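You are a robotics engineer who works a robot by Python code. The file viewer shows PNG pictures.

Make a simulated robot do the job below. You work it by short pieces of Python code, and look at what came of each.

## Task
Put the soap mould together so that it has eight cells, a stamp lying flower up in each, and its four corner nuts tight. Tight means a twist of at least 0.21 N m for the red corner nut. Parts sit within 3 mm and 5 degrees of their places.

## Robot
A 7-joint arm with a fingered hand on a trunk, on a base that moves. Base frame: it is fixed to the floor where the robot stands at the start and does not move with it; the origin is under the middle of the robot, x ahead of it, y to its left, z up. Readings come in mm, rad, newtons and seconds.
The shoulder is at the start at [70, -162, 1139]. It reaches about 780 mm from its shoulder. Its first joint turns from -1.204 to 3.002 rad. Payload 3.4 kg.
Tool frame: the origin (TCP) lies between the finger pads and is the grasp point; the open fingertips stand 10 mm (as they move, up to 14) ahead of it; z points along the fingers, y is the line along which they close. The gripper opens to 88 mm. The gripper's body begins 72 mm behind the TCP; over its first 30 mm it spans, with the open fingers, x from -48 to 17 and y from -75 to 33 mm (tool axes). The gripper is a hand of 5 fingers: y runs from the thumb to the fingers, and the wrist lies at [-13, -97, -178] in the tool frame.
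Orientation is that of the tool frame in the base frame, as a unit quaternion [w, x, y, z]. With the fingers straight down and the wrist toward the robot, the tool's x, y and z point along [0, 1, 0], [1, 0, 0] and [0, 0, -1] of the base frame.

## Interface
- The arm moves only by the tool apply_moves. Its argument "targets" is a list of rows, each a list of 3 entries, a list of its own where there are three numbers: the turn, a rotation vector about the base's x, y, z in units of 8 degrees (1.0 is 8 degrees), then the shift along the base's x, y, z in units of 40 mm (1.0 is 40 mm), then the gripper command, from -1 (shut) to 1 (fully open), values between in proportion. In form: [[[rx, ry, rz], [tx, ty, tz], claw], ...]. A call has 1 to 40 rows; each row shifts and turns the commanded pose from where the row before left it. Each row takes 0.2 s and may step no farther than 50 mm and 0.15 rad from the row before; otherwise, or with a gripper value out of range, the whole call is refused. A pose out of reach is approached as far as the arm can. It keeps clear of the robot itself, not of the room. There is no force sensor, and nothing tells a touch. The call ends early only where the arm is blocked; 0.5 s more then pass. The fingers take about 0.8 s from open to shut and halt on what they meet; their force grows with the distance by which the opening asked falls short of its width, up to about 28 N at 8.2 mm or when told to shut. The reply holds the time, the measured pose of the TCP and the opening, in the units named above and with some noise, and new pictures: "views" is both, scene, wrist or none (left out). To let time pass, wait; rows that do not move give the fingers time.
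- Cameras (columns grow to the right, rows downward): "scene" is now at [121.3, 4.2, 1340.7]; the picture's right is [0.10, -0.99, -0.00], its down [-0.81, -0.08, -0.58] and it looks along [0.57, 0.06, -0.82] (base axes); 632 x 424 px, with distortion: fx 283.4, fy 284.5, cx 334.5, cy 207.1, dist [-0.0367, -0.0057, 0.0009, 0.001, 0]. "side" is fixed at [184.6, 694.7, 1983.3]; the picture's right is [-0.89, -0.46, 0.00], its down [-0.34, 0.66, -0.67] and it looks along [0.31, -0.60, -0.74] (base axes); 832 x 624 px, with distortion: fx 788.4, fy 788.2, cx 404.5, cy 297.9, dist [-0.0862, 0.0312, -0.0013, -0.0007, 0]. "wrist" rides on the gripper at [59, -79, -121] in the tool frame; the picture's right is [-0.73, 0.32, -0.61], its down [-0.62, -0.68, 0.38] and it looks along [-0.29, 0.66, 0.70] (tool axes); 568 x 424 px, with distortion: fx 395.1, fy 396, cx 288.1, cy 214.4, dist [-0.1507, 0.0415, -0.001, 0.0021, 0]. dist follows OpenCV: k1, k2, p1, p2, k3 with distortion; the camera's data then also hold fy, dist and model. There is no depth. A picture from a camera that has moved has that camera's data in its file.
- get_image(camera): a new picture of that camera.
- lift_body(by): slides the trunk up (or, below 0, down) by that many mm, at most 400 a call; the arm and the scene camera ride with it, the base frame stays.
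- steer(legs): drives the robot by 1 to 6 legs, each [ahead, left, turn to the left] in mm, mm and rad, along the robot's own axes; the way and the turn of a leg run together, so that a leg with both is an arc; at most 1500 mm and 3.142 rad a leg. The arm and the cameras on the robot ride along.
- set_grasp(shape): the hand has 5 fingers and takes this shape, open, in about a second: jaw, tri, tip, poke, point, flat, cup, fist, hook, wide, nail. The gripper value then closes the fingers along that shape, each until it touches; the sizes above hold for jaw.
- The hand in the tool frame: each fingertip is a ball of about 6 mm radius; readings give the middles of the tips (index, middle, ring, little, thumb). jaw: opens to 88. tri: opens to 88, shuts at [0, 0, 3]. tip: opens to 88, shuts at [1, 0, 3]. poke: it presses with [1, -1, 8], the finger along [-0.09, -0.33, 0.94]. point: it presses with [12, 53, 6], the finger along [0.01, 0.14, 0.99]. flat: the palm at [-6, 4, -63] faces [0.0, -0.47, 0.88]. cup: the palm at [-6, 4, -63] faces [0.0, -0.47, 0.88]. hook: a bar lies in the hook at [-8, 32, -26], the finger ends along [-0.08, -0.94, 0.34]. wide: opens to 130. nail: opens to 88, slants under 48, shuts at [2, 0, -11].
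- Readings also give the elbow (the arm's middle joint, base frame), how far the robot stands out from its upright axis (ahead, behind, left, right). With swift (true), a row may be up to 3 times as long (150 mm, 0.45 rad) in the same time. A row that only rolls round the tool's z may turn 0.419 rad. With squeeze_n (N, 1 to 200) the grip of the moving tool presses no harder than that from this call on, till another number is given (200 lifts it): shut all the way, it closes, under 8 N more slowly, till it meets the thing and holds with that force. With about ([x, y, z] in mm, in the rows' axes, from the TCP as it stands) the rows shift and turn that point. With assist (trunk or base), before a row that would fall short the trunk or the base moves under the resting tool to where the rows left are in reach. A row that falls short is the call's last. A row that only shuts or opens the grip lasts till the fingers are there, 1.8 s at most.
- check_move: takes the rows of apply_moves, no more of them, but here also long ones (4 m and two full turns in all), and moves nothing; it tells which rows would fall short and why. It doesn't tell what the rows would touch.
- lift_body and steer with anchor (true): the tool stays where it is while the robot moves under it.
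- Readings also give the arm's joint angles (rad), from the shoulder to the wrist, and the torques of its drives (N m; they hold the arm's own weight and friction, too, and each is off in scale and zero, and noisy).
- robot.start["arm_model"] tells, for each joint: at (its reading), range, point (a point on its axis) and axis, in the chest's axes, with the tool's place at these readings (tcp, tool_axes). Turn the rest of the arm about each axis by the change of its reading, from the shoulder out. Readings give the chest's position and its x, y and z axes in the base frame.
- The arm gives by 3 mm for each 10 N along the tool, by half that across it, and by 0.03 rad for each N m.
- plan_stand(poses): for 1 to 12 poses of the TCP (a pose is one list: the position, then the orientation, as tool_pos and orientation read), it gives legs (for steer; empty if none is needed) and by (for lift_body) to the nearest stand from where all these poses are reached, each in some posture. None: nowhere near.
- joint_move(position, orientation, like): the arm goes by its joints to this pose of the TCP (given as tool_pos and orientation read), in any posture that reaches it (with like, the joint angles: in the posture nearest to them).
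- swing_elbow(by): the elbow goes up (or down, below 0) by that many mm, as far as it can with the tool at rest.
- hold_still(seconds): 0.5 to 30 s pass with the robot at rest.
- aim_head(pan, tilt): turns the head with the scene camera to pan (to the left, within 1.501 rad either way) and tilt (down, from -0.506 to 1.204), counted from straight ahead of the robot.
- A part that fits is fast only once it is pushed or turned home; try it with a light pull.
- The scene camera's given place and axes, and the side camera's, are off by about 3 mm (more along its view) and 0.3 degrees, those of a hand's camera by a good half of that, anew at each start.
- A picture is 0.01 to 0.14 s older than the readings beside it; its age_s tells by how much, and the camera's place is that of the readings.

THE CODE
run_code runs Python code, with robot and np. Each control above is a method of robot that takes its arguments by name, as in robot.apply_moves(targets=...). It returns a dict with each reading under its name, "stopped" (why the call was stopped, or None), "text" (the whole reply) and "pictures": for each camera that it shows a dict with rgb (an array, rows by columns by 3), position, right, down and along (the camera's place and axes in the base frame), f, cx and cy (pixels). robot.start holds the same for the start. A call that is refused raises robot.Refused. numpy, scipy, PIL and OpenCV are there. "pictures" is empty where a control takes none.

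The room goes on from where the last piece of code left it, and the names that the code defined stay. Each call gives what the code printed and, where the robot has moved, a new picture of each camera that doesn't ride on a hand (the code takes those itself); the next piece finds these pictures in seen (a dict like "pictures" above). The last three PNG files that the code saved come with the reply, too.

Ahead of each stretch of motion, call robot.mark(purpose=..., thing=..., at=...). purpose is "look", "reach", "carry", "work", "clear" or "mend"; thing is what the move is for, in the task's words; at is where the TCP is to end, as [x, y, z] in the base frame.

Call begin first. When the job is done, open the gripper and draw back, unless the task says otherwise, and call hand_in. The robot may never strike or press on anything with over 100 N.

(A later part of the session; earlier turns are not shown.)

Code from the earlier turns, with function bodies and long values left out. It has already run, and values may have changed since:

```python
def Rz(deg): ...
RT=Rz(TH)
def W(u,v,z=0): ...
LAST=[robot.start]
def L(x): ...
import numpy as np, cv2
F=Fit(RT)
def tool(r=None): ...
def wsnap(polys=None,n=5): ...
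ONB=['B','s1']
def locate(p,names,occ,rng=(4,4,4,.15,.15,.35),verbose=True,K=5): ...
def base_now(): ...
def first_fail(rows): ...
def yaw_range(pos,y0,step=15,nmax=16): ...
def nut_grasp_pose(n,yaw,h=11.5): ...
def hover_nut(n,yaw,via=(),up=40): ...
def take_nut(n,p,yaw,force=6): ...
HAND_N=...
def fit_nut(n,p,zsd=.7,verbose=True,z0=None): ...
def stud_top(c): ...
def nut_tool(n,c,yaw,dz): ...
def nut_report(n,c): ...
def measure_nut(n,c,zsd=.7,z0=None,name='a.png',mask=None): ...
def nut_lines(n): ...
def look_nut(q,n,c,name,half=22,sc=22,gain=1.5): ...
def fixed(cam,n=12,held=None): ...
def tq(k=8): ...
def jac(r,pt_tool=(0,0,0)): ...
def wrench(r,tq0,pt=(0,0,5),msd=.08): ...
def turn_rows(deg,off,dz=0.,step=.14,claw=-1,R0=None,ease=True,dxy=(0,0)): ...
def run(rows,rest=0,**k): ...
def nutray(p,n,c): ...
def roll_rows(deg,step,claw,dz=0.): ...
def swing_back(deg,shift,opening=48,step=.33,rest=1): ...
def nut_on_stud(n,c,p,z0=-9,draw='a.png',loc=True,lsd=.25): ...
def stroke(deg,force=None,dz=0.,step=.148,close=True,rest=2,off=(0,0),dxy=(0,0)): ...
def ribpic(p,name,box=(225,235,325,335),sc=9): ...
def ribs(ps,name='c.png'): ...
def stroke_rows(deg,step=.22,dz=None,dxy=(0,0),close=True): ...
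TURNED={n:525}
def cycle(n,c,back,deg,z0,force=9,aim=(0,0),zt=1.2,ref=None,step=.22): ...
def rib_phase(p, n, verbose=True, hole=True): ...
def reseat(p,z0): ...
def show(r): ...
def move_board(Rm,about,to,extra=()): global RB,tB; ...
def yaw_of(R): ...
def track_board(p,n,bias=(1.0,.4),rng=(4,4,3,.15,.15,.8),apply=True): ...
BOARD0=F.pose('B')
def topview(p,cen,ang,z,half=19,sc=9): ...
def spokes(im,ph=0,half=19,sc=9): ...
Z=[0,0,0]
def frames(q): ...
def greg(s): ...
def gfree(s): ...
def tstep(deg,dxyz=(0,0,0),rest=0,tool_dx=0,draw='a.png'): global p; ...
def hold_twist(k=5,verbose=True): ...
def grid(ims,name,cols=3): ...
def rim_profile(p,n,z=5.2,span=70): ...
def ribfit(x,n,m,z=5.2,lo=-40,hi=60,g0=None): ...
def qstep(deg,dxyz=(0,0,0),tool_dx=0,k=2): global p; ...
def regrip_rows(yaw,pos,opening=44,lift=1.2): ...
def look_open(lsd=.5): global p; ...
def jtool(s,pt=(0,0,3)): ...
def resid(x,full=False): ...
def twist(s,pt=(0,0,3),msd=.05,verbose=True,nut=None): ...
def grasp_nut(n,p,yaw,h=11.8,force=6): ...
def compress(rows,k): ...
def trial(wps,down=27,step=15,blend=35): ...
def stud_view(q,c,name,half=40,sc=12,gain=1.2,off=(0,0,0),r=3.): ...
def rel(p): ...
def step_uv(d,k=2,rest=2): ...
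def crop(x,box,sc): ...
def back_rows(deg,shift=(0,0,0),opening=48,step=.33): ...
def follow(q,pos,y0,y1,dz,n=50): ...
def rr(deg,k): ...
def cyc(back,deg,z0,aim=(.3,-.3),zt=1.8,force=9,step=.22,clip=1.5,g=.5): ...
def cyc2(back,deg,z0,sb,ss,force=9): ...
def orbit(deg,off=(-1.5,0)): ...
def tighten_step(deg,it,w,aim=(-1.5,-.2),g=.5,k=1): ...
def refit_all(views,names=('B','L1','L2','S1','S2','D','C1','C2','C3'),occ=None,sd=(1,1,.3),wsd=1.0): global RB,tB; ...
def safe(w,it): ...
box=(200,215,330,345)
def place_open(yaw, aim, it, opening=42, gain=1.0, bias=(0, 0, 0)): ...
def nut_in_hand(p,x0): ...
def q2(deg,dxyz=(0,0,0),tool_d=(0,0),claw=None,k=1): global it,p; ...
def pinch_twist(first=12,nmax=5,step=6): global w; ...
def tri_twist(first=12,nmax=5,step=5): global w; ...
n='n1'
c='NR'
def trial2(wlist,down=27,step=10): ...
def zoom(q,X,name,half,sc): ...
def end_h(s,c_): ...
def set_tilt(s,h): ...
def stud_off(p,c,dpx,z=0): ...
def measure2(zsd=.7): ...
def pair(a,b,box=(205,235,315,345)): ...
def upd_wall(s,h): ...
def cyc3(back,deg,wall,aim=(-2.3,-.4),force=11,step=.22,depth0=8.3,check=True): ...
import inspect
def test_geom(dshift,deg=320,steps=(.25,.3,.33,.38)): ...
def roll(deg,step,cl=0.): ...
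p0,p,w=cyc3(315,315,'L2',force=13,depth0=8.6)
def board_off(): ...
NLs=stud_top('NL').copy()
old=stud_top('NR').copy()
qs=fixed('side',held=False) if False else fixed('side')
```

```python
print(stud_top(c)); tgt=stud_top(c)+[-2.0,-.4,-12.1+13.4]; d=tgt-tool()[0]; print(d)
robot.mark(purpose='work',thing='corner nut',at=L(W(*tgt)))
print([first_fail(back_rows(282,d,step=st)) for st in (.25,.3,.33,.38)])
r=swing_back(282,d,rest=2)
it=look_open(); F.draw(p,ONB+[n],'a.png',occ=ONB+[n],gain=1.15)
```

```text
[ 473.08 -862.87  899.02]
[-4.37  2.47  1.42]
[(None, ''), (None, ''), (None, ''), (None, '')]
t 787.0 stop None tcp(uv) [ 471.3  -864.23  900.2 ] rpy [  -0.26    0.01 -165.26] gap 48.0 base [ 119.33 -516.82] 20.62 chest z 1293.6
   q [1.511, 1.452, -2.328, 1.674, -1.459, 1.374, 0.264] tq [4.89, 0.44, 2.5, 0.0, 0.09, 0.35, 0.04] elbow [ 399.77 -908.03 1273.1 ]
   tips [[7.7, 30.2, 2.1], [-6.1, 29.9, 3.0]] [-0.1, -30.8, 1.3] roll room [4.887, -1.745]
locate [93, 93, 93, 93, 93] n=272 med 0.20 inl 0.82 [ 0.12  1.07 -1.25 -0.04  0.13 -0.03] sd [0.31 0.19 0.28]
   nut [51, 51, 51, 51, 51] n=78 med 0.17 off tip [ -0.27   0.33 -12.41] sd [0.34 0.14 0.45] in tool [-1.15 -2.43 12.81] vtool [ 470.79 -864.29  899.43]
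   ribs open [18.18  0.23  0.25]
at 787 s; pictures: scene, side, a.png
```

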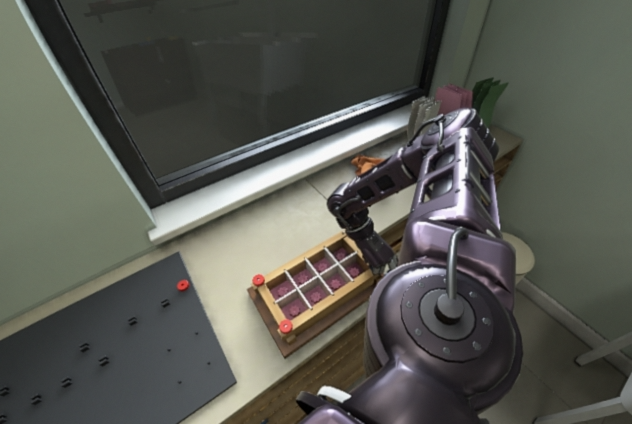

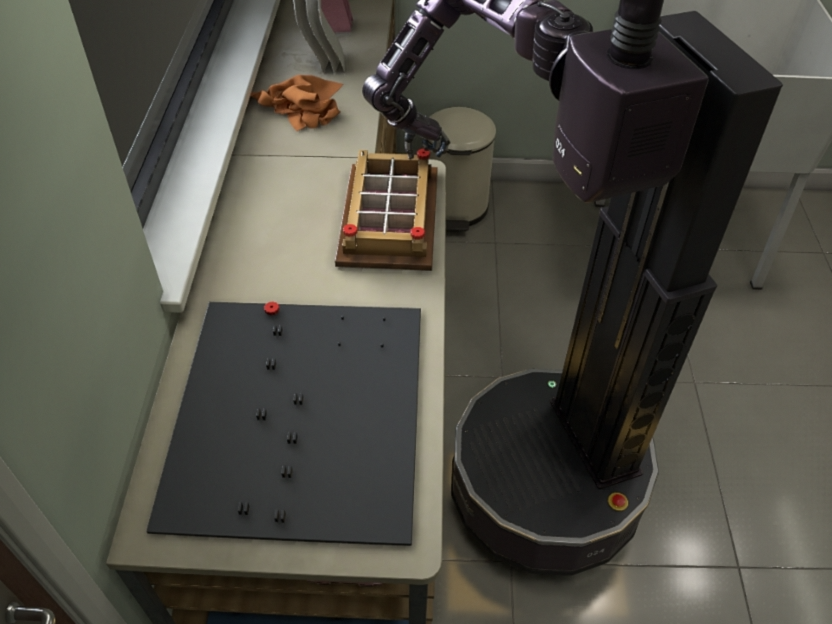

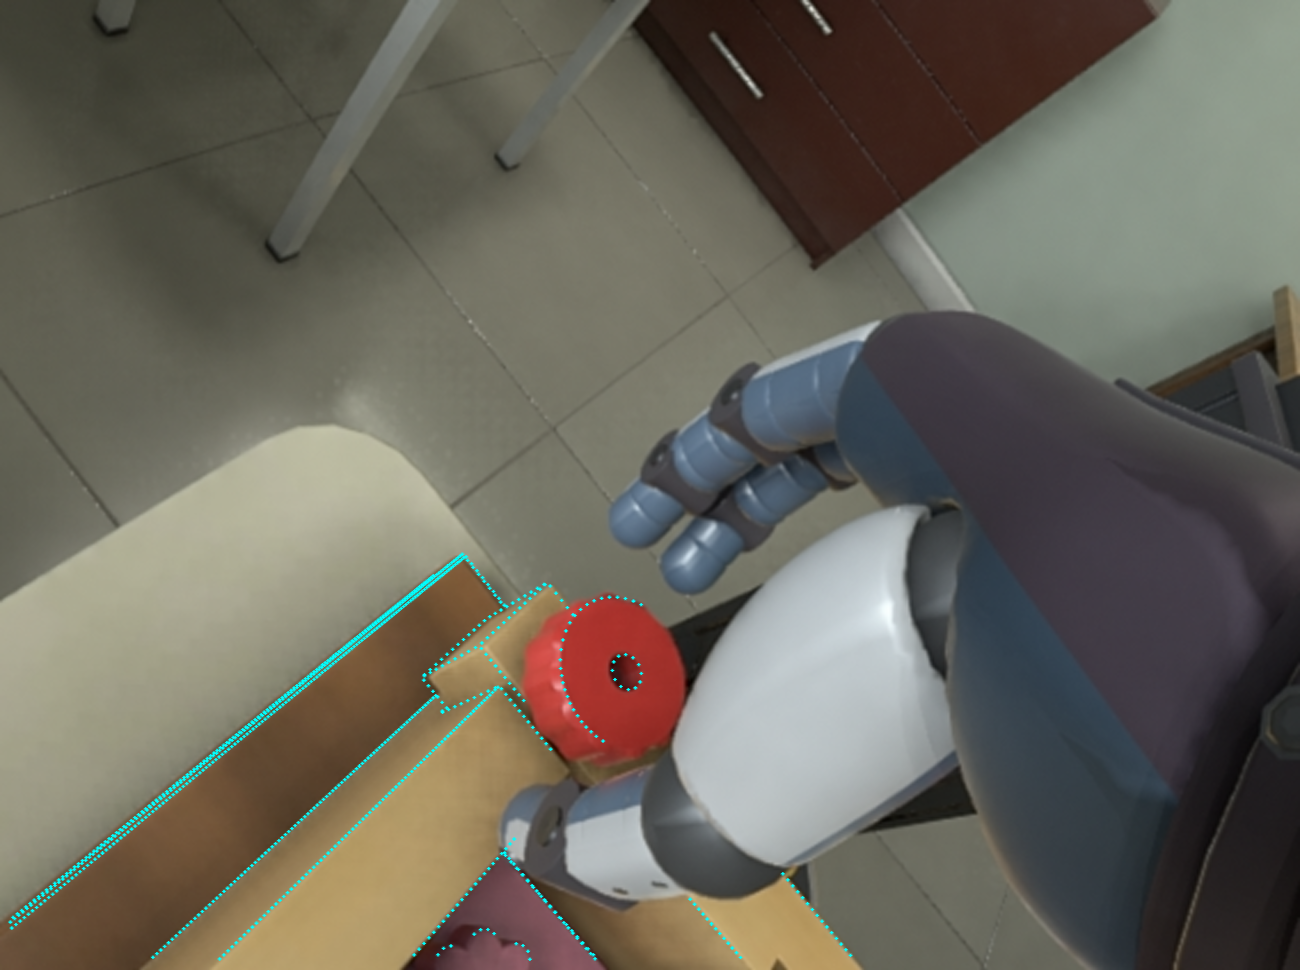

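```python
robot.mark(purpose='work',thing='corner nut',at=L(W(*tool()[0])))
R0=tool()[1]; dd=R0@np.array([.3,-2.1,.9])
r=run([[Z,(RT@dd/40).tolist(),40/44-1],[Z,Z,-1]],rest=0,squeeze_n=20)
CL=-1; p=wsnap(HAND_N); it=nut_in_hand(p,(-1.5,0)); print(it,ribfit(p,n,12,lo=-55,hi=15)); twist(r,nut=it)
w=q2(16,orbit(16,(-1.5,0)))
```

```text
t 789.1 stop None tcp(uv) [ 472.99 -864.15  898.6 ] rpy [  -0.3     0.11 -165.26] gap 20.8 base [ 119.33 -516.82] 20.62 chest z 1293.6
   q [1.508, 1.443, -2.33, 1.665, -1.454, 1.37, 0.26] tq [4.15, 0.52, 2.45, 0.23, 0.18, 0.46, 0.01] elbow [ 403.97 -909.89 1271.4 ]
   tips [[7.8, 15.4, 2.9], [-8.4, 14.6, 2.5]] [0.9, -18.2, 2.0] roll room [4.887, -0.873]
[-1.7   0.29 12.21] (np.float64(19.772989676114776), np.float64(0.18295990794887676), np.float64(0.25235025194146304))
   t 789.1 F [ 0.1  0.6 -0.4] M [ 0. -0.] TWIST -0.04 +- 0.04 res [-0.1  0.2  0.1 -0.   0.  -0.  -0. ] gap 20.8
yaw 179.1 twist 0.09 [0.09] F [-2.3  1.1 -0.6] nut [-2.6  0.8 12.9] rib 10.2 (a 0.38) tips [ 7.2 15.3  3.5] [-8.4 14.6  2.5] [ -0.3 -16.6   1.5] gap 19.3 tcp [ 473.1 -864.5  898.7]
at 790 s; pictures: scene, side
```

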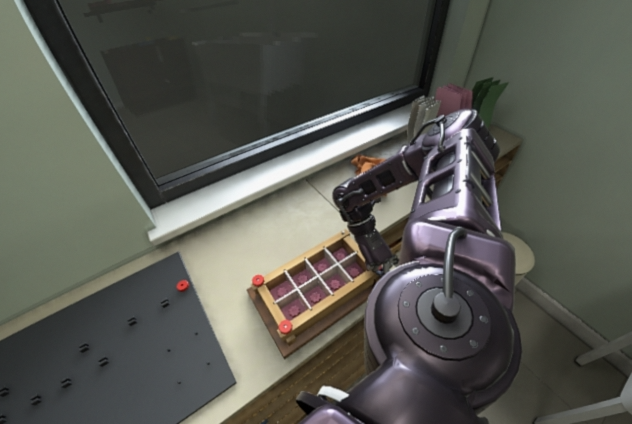

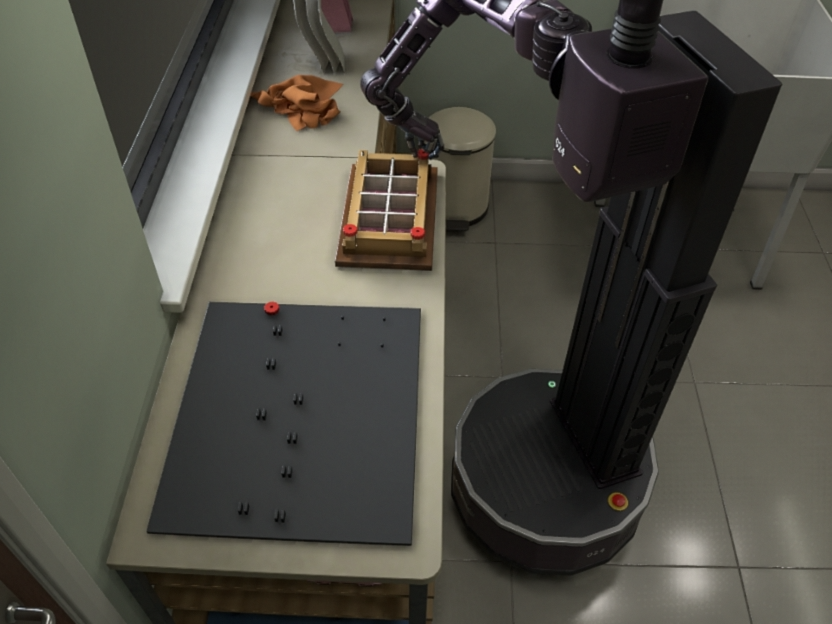

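```python
def watch(nmax=8,step=16,lim=.17):
    global w
    for i in range(nmax):
        w=q2(step,orbit(step,(it[0],0)))
        f=np.array(LAST[0]['fingertips'])
        if w[5]>lim or it[0]<-5.5 or it[0]>1 or f[4][0]-it[0]>5 or np.linalg.norm(w[:2])>5 or LAST[0]['finger_gap']<17.5: break
    cv2.imwrite('a.png',np.clip(255*(crop(p,box,8)/255.)**.7,0,255).astype(np.uint8)[...,::-1])
watch(6,16,.15)
```

```text
yaw 162.9 twist 0.06 [0.06] F [-2.5  2.  -3.8] nut [-2.4  0.3 12.7] rib 25.2 (a 0.38) tips [ 7.3 14.4  2.5] [-8.4 14.6  2.5] [ -0.3 -16.6   1.5] gap 19.0 tcp [ 472.8 -864.4  899. ]
yaw 147.2 twist 0.07 [0.07] F [-1.8  4.3 -0.8] nut [-2.  -0.2 11.9] rib 11.3 (a 0.36) tips [ 7.3 14.4  2.5] [-7.3 13.8  3.3] [ -1.  -17.9   1.5] gap 18.8 tcp [ 472.  -863.6  898.7]
yaw 130.9 twist 0.08 [0.08] F [-1.1  4.7 -1. ] nut [-2.5 -0.4 12.4] rib 25.9 (a 0.37) tips [ 7.3 14.4  2.5] [-7.3 13.8  3.3] [ -1.  -17.9   1.5] gap 18.4 tcp [ 471.7 -863.4  898.7]
yaw 115.2 twist 0.04 [0.04] F [ 0.5  4.7 -2.8] nut [-2.3 -0.5 12.8] rib 9.6 (a 0.21) tips [ 7.3 14.4  2.5] [-7.3 13.8  3.3] [  0.4 -17.2   2.2] gap 18.8 tcp [ 473.1 -863.   898.2]
yaw 99.0 twist 0.07 [0.07] F [1.6 4.3 0.4] nut [-2.5 -1.3 11.6] rib 23.0 (a 0.23) tips [ 6.6 12.3  2.9] [-8.1 14.3  1.6] [ -1.4 -17.9   1.8] gap 18.7 tcp [ 472.8 -862.7  897.8]
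yaw 82.5 twist 0.06 [0.06] F [ 3.6  3.3 -0.9] nut [-3.1 -0.7 12.1] rib 9.1 (a 0.33) tips [ 6.6 12.3  2.9] [-8.1 14.2  2.5] [ -2.6 -18.2   1.5] gap 18.0 tcp [ 472.8 -862.2  899.1]
at 795 s; pictures: scene, side, a.png
```

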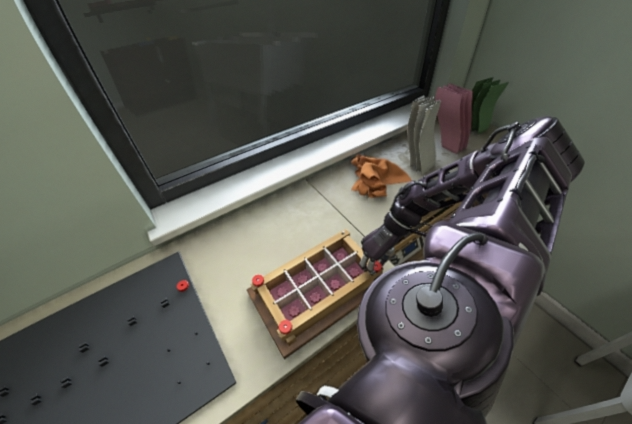

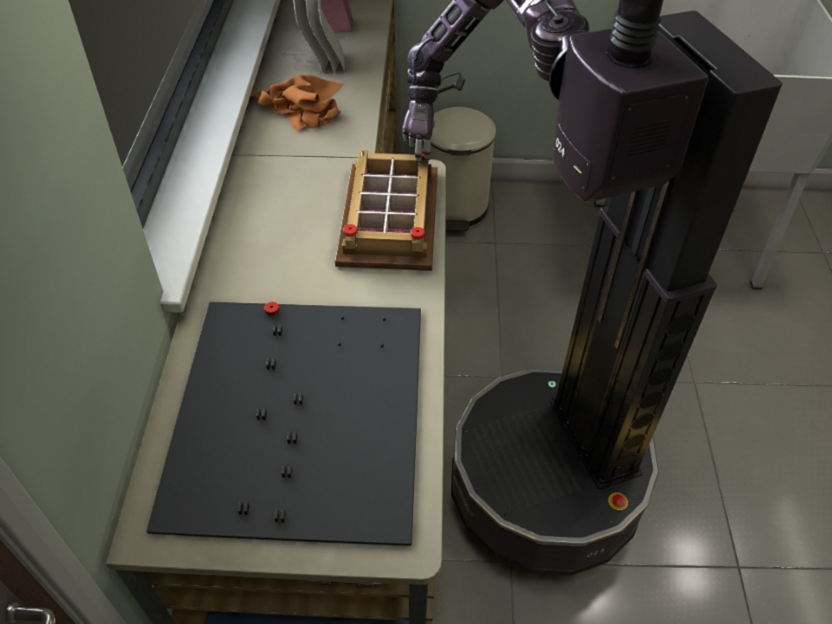

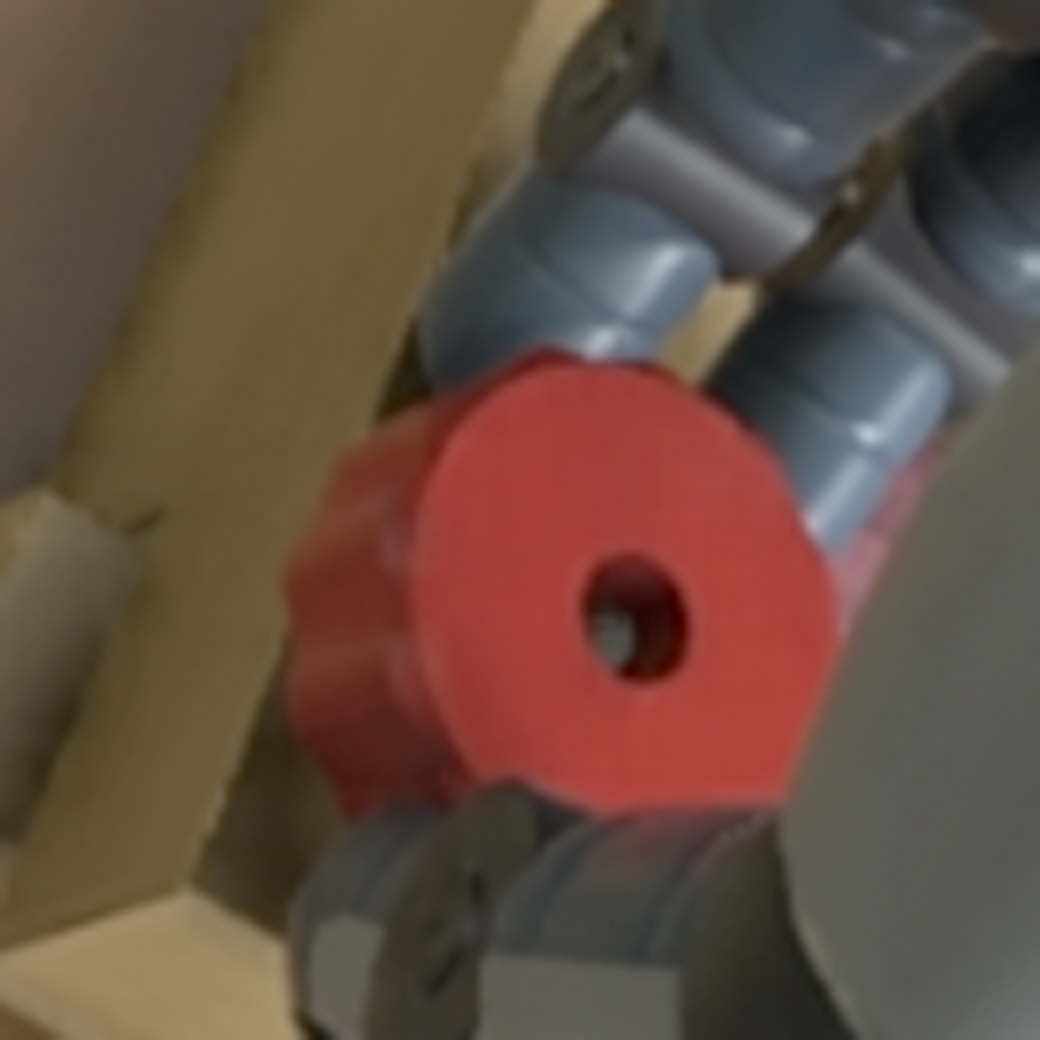

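```python
def watch(nmax=8,step=16,lim=.17,g=.3,Fdes=(0.5,-.5)):
    global w
    for i in range(nmax):
        Ft=tool()[1]@np.r_[w[:2],0.]; dd=np.clip(-(Ft[:2]-Fdes)*g,-1.3,1.3)
        w=q2(step,orbit(step,(it[0],0))+np.r_[dd,0.]); TURNED[n]+=step
        f=np.array(LAST[0]['fingertips'])
        if w[5]>lim or it[0]<-5.5 or it[0]>1 or f[4][0]-it[0]>5 or np.linalg.norm(w[:2])>6 or LAST[0]['finger_gap']<17.2 or yaw_of(tool()[1])<-70: break
    cv2.imwrite('a.png',np.clip(255*(crop(p,box,8)/255.)**.7,0,255).astype(np.uint8)[...,::-1])
TURNED[n]=1375
watch(6,24,.135)
```

```text
yaw 58.9 twist 0.10 [0.1] F [4.6 2.7 0.3] nut [-2.2 -1.5 11. ] rib 16.3 (a 0.24) tips [ 6.6 12.3  2.9] [-7.4 14.4  3.2] [ -2.6 -18.2   1.5] gap 17.4 tcp [ 473.4 -861.4  899.4]
yaw 34.6 twist 0.03 [0.03] F [ 2.9  0.2 -0.6] nut [-1.1 -0.1 12.2] rib 10.3 (a 0.01) tips [ 8.  14.3  2.4] [-7.4 14.4  3.2] [  2.7 -17.2   2.8] gap 18.2 tcp [ 473.9 -863.7  900. ]
yaw 10.7 twist 0.06 [0.06] F [ 2.7  1.5 -3.1] nut [-0.9 -0.9 11.6] rib 22.7 (a 0.24) tips [ 6.3 14.2  2.8] [-7.4 14.4  3.2] [  2.7 -18.4   2.4] gap 18.1 tcp [ 474.  -863.7  900.4]
yaw -12.9 twist 0.11 [0.11] F [ 0.8  1.1 -2.1] nut [-1.8 -0.3 12.2] rib 5.4 (a 0.20) tips [ 8.  14.6  3. ] [-7.4 14.4  3.2] [  0.1 -16.6   1.5] gap 18.0 tcp [ 474.  -863.3  900.1]
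yaw -36.9 twist 0.15 [0.15] F [ 2.3 -0.8 -2.8] nut [-0.3 -1.  12. ] rib 3.9 (a 0.18) tips [ 8.  14.6  3. ] [-7.8 13.8  1.6] [ -3.6 -17.    1.4] gap 17.3 tcp [ 474.2 -865.7  899.2]
at 800 s; pictures: scene, side, a.png
```

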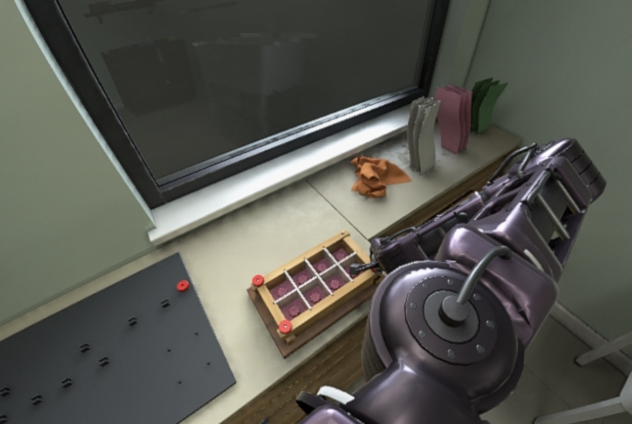

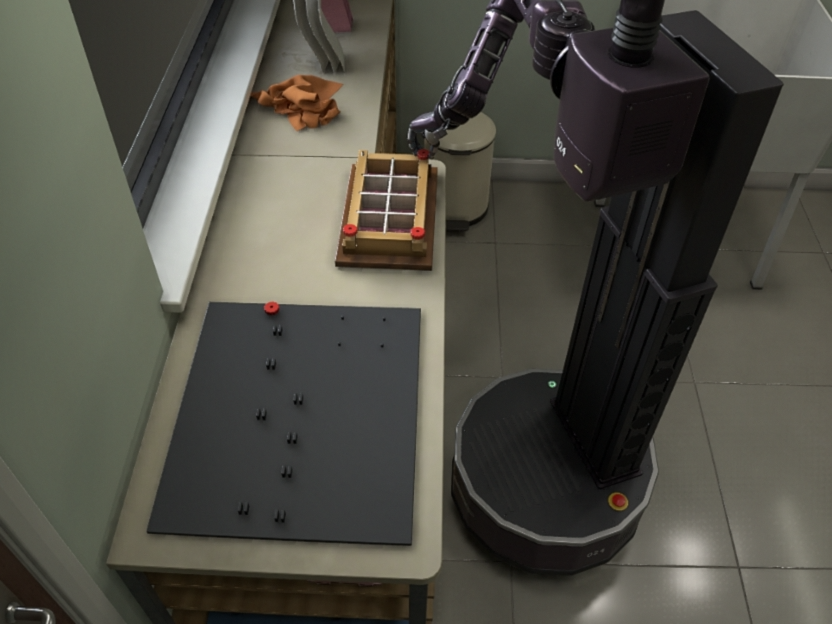

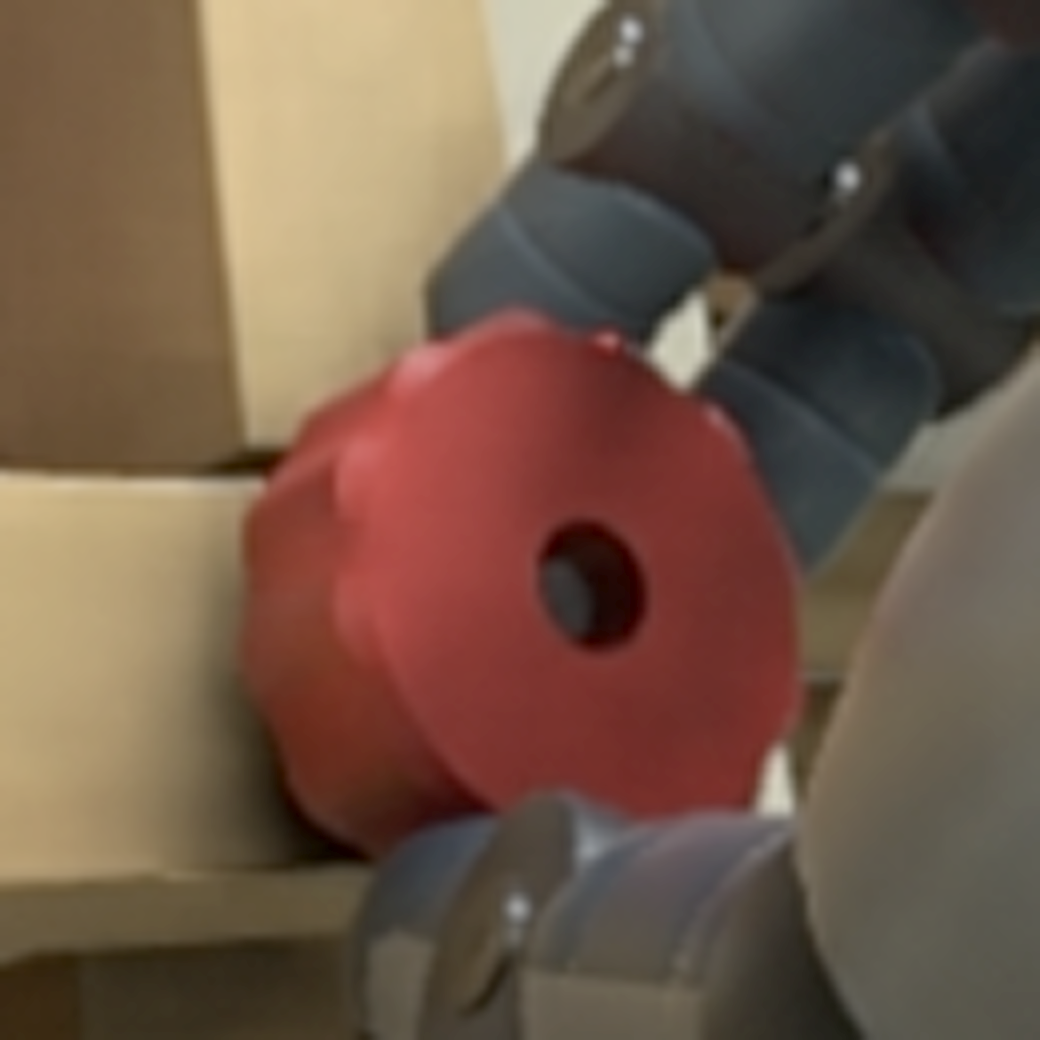

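```python
tgt=np.array([473.2,-863.6,900.0]); d=tgt-tool()[0]; print(d)
robot.mark(purpose='work',thing='corner nut',at=L(W(*tgt)))
print([first_fail(back_rows(205,d,step=st)) for st in (.25,.3,.33,.38)])
r=swing_back(205,d,opening=44,rest=2)
it=look_open(); F.draw(p,ONB+[n],'a.png',occ=ONB+[n],gain=1.15)
```

```text
[-1.04  2.13  0.8 ]
[(None, ''), (None, ''), (None, ''), (None, '')]
t 804.3 stop None tcp(uv) [ 475.21 -861.54  901.8 ] rpy [ -0.3    0.2  167.97] gap 44.2 base [ 119.33 -516.82] 20.62 chest z 1296.3
   q [1.349, 1.48, -2.159, 1.525, -1.187, 1.325, 0.421] tq [4.27, 2.01, 2.54, -0.49, 0.35, 0.32, 0.07] elbow [ 395.15 -912.93 1266.9 ]
   tips [[7.8, 28.4, 3.8], [-7.1, 27.6, 2.5]] [-1.2, -28.3, 2.2] roll room [4.363, -1.396]
locate [132, 132, 132, 132, 129] n=398 med 0.31 inl 0.73 [-0.35  1.33 -2.52  0.02 -0.01  0.15] sd [0.26 0.13 0.15]
   nut [40, 40, 40, 40, 40] n=78 med 0.27 off tip [ -0.02   0.57 -13.  ] sd [0.25 0.29 0.49] in tool [ 1.35  1.   13.09] vtool [ 474.28 -861.22  899.12]
   ribs open [3.52 0.36 0.2 ]
at 804 s; pictures: scene, side, a.png
```

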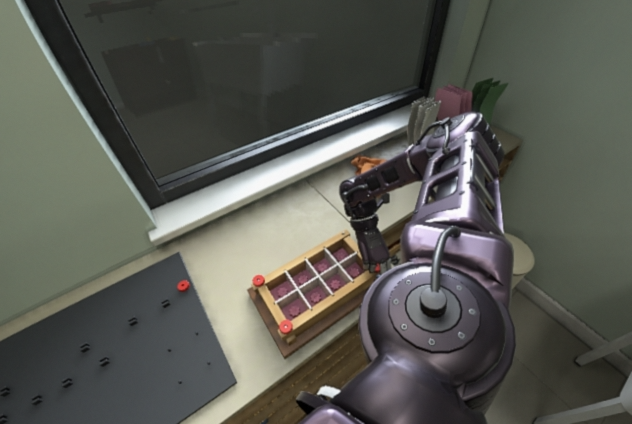

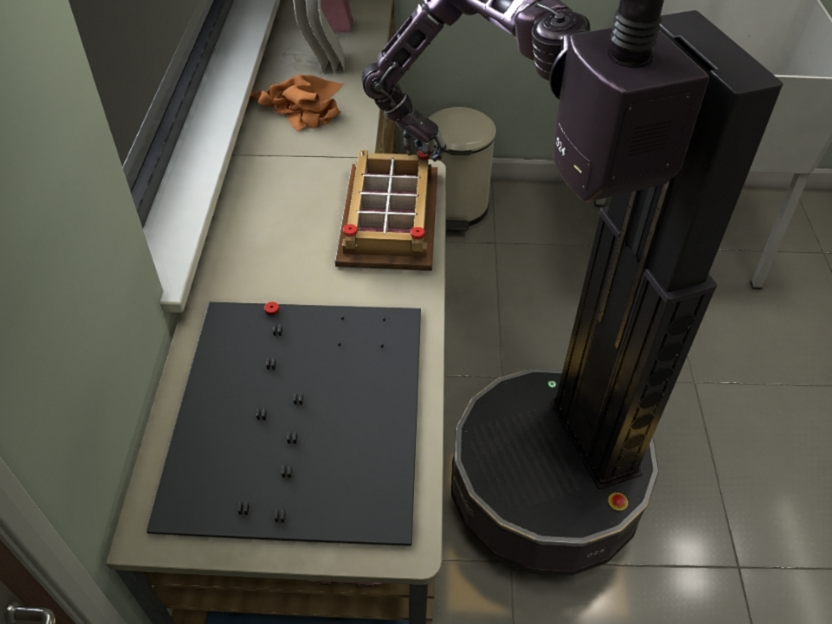

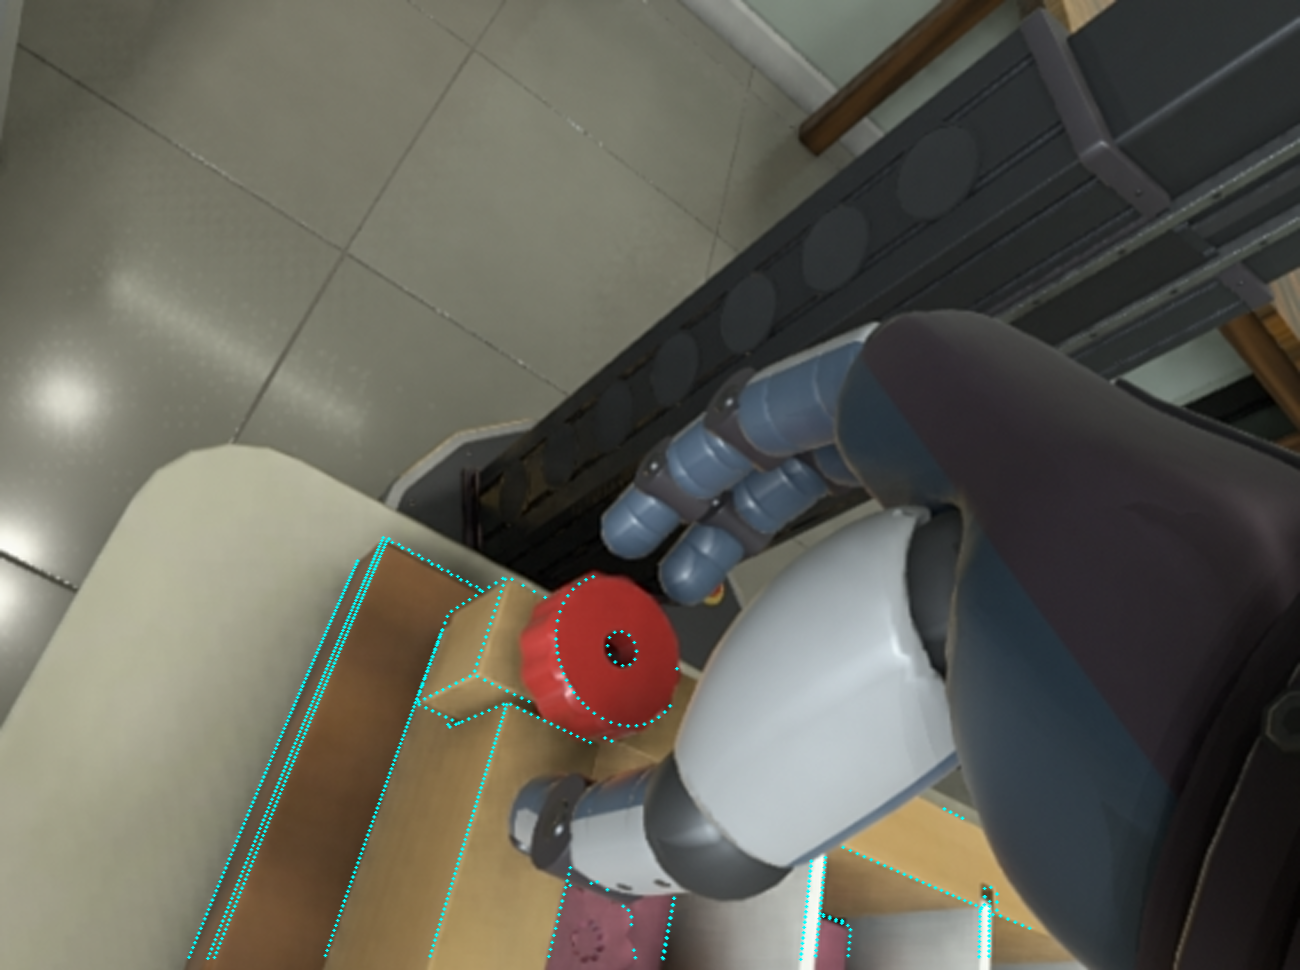

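```python
RIB0=3.5
robot.mark(purpose='work',thing='corner nut',at=L(W(*tool()[0])))
it0=it.copy(); it0[2]=12.8
r=place_open(179.5,(-4,0.3,11.9),it0)
it=look_open()
```

```text
t 805.6 stop None tcp(uv) [ 474.36 -866.89  900.2 ] rpy [ -0.16   0.03 179.4 ] gap 41.3 base [ 119.33 -516.82] 20.62 chest z 1296.3
   q [1.346, 1.47, -2.154, 1.569, -1.306, 1.358, 0.339] tq [4.25, 2.0, 2.67, -0.16, 0.23, 0.37, 0.05] elbow [ 396.67 -912.76 1269.2 ]
   tips [[6.8, 26.9, 4.1], [-6.9, 27.4, 2.3]] [-0.6, -27.4, 1.9] roll room [4.538, -1.222]
locate [122, 122, 121, 121, 120] n=428 med 0.29 inl 0.68 [ 0.12  0.44 -2.12  0.17  0.03 -0.  ] sd [0.25 0.15 0.16]
   nut [39, 39, 38, 38, 38] n=70 med 0.30 off tip [ -0.06   0.36 -12.86] sd [0.33 0.26 0.53] in tool [-3.68 -0.74 12.22] vtool [ 472.26 -866.25  898.36]
   ribs open [4.83 0.38 0.17]
at 806 s; pictures: scene, side
```

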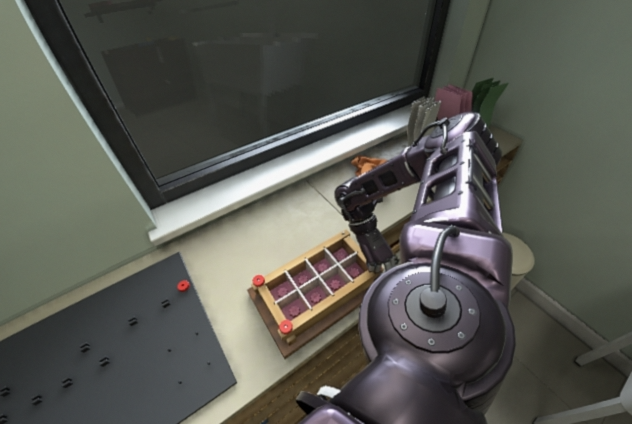

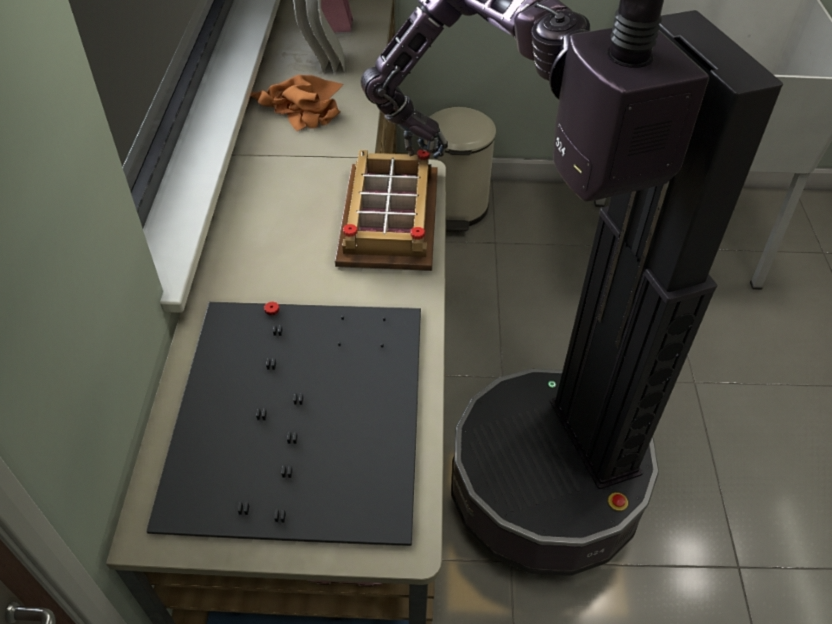

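```python
twist(LAST[0])
CL=15/44-1
dd=tool()[1]@np.array([0.2,-.7,.4])
r=run([[Z,(RT@dd/40).tolist(),34/44-1],[Z,Z,CL]],rest=0,squeeze_n=200)
p=wsnap(HAND_N); it=nut_in_hand(p,(-4,0)); print(it,np.array(ribfit(p,n,12,lo=-55,hi=15))); twist(r,nut=it)
pinch_twist(12,5,5)
```

```text
t 805.6 F [ 0.2 -0.  -0.4] M [ 0.   -0.01] TWIST 0.03 +- 0.04 res [ 0.2  0.7 -0.1 -0.2  0.2 -0.1 -0.2] gap 41.3
t 807.0 stop None tcp(uv) [ 474.02 -867.39  900.1 ] rpy [ -0.16   0.03 179.24] gap 24.1 base [ 119.33 -516.82] 20.62 chest z 1296.3
   q [1.344, 1.466, -2.154, 1.562, -1.302, 1.356, 0.337] tq [4.05, 1.11, 2.91, 0.13, 0.68, 0.37, 0.03] elbow [ 399.4  -909.51 1269.9 ]
   tips [[7.0, 14.7, 2.0], [-8.2, 16.8, 2.4]] [1.5, -16.1, 2.1] roll room [4.712, -1.222]
[-5.12  0.61 12.89] [6.82 0.21 0.2 ]
   t 807.0 F [-1.2  0.2 -0.7] M [-0.02 -0.01] TWIST 0.05 +- 0.04 res [-1.1 -1.4  0.4 -1.3  0.4  0.3 -0.2] gap 24.1
yaw 167.7 twist 0.18 [0.18] F [-5.2  0.   2. ] nut [-5.9  0.9 12.7] rib 5.7 (a 0.41) tips [ 5.9 13.2  2.7] [-7.2 17.1  3.1] [ -1.5 -17.3   1.7] gap 19.8 tcp [ 472.4 -868.2  900. ]
yaw 163.2 twist 0.20 [0.2] F [-7.2  0.2  1.3] nut [-7.5 -0.4 11.6] rib 4.6 (a 0.56) tips [ 7.4 11.3  2.2] [-5.8 15.6  3. ] [  2.4 -14.8   2. ] gap 20.1 tcp [ 471.4 -869.   899.5]
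at 809 s; pictures: scene, side, a.png
```

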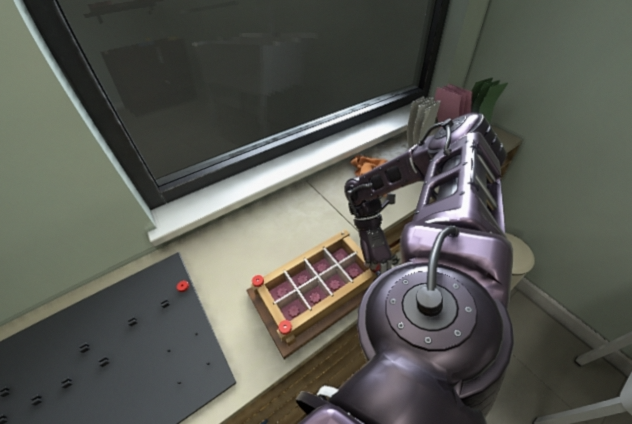

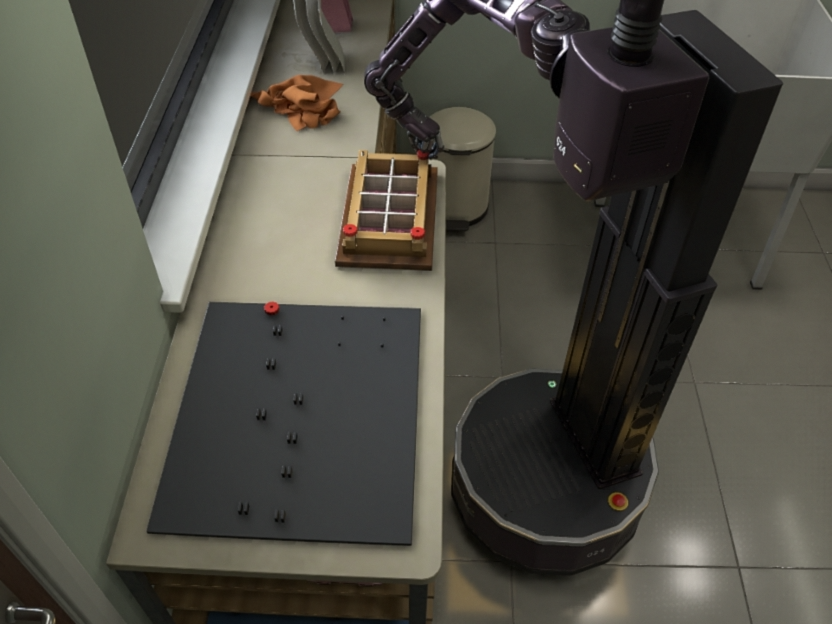

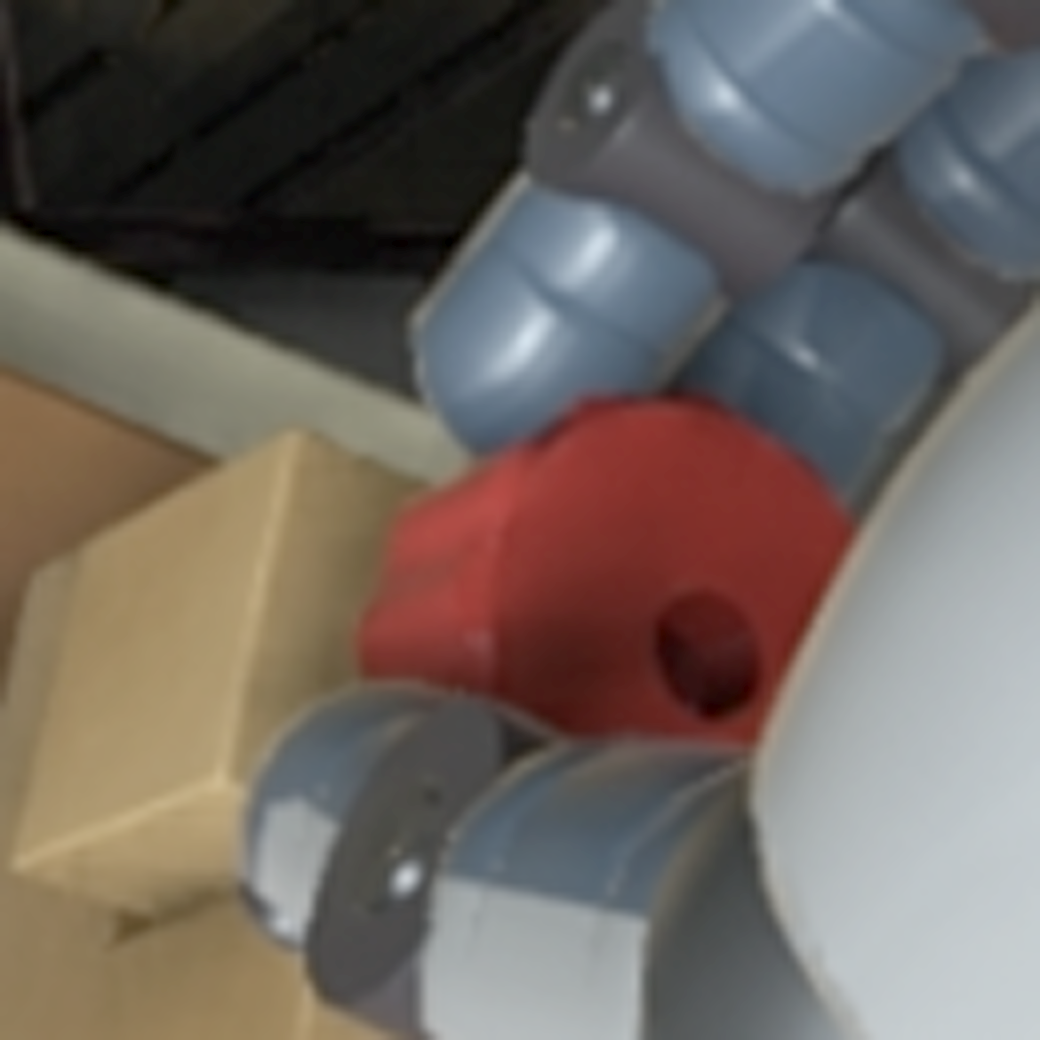

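```python
robot.mark(purpose='work',thing='corner nut',at=L(W(*tool()[0])))
r=run([[Z,Z,42/44-1]])
it=look_open(); F.draw(p,ONB+[n],'a.png',occ=ONB+[n],gain=1.15)
```

```text
t 810.6 stop None tcp(uv) [ 472.53 -865.37  898.5 ] rpy [ -0.5   -0.13 162.44] gap 42.4 base [ 119.37 -516.73] 20.62 chest z 1295.7
   q [1.306, 1.487, -2.135, 1.489, -1.124, 1.304, 0.435] tq [3.99, 2.41, 2.63, -0.36, 0.23, 0.34, 0.03] elbow [ 387.32 -912.91 1271.1 ]
   tips [[7.1, 26.8, 3.7], [-7.3, 27.5, 3.5]] [0.0, -28.2, 1.9] roll room [4.538, -1.571]
locate [124, 124, 124, 124, 66] n=366 med 0.43 inl 0.64 [ 0.57  0.87 -3.26 -0.03 -0.04  0.08] sd [0.26 0.12 0.14]
   nut [39, 39, 39, 39, 39] n=69 med 0.33 off tip [  0.03   0.78 -13.26] sd [0.25 0.33 0.52] in tool [-2.84 -0.09 10.6 ] vtool [ 472.21 -864.82  896.35]
   ribs open [3.96 0.37 0.3 ]
at 811 s; pictures: scene, side, a.png
```

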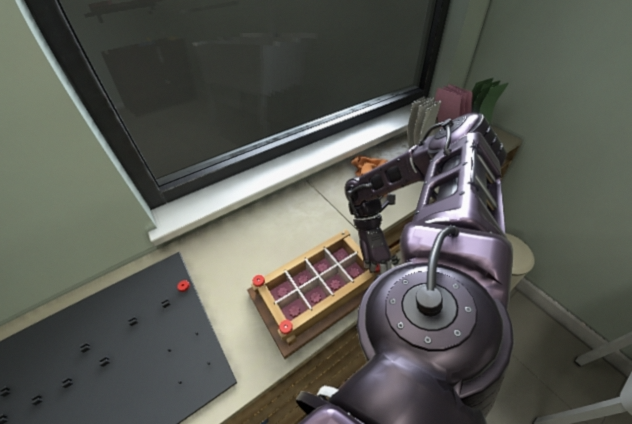

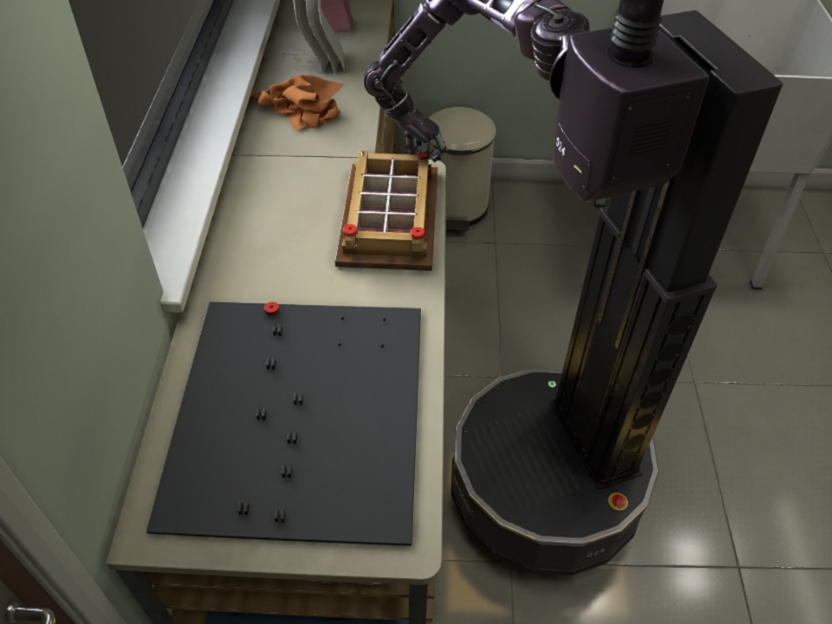

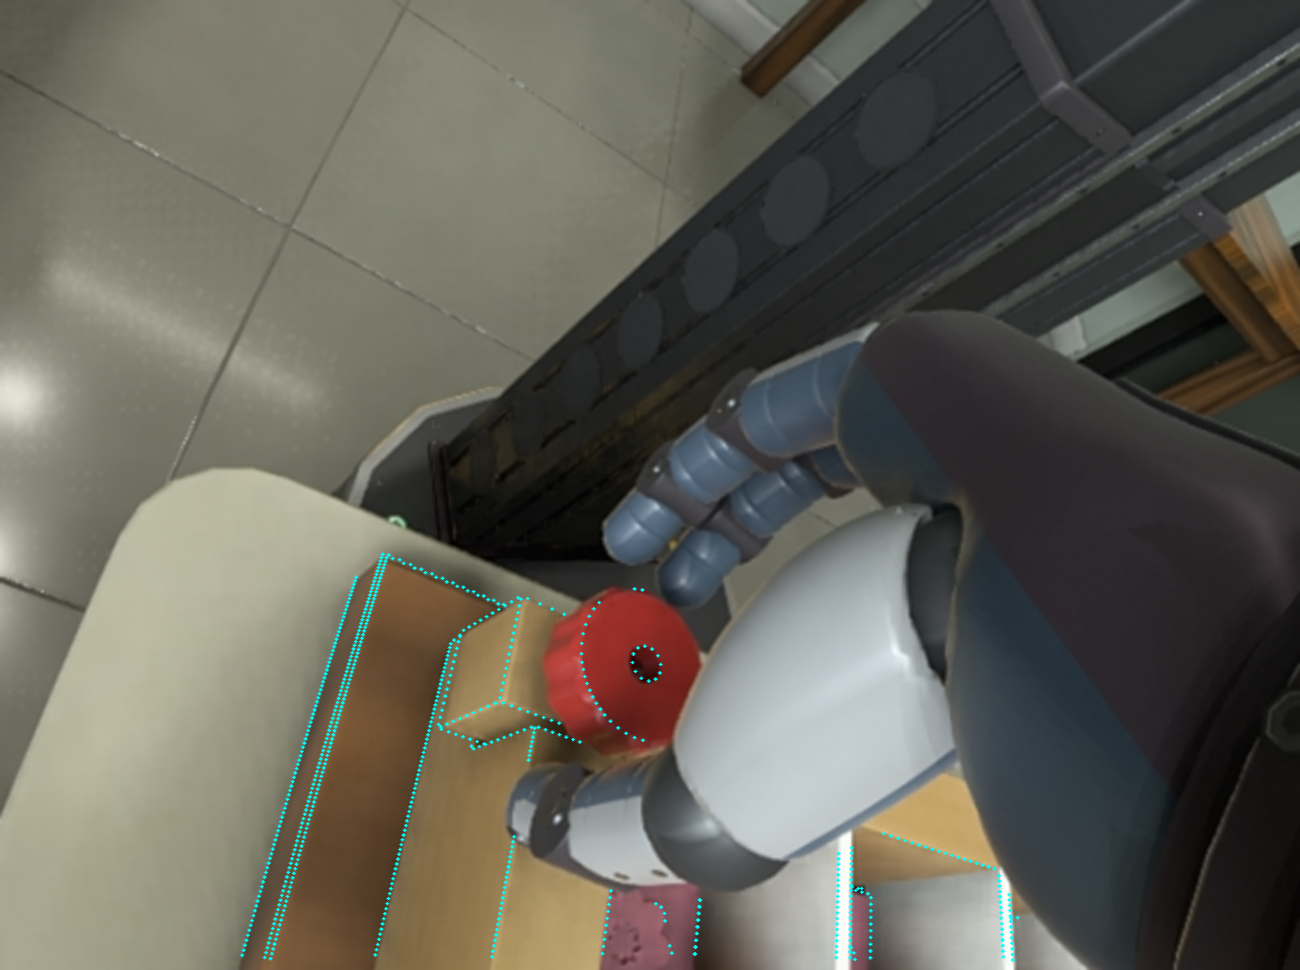

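```python
robot.mark(purpose='work',thing='corner nut',at=L(W(*tool()[0])))
it0=np.array([-3.1,.2,11.2])
r=place_open(149.5,(-3.0,0.3,11.5),it0)
it=look_open(); twist(LAST[0])
```

```text
t 811.9 stop None tcp(uv) [ 471.23 -865.09  900.9 ] rpy [ -0.24  -0.09 149.47] gap 42.4 base [ 119.33 -516.82] 20.62 chest z 1295.7
   q [1.281, 1.522, -2.121, 1.461, -1.002, 1.258, 0.527] tq [3.93, 2.7, 2.63, -0.27, 0.25, 0.38, 0.03] elbow [ 381.51 -918.25 1272.7 ]
   tips [[7.1, 26.8, 3.7], [-7.3, 27.5, 3.5]] [0.0, -28.2, 1.9] roll room [4.014, -1.571]
locate [114, 112, 112, 111, 102] n=310 med 0.42 inl 0.68 [-0.64  1.69 -1.09  0.03  0.01  0.09] sd [0.27 0.14 0.17]
   nut [41, 41, 41, 41, 41] n=75 med 0.25 off tip [  0.18   0.56 -12.73] sd [0.18 0.34 0.5 ] in tool [-3.04 -1.11 12.16] vtool [ 470.77 -864.37  898.46]
   ribs open [6.39 0.3  0.17]
   t 811.9 F [ 0.3 -0.1 -0.9] M [ 0.01 -0.  ] TWIST -0.02 +- 0.04 res [ 1.   0.8 -0.4  0.6 -0.2 -0.2  0.1] gap 42.4
at 812 s; pictures: scene, side
```

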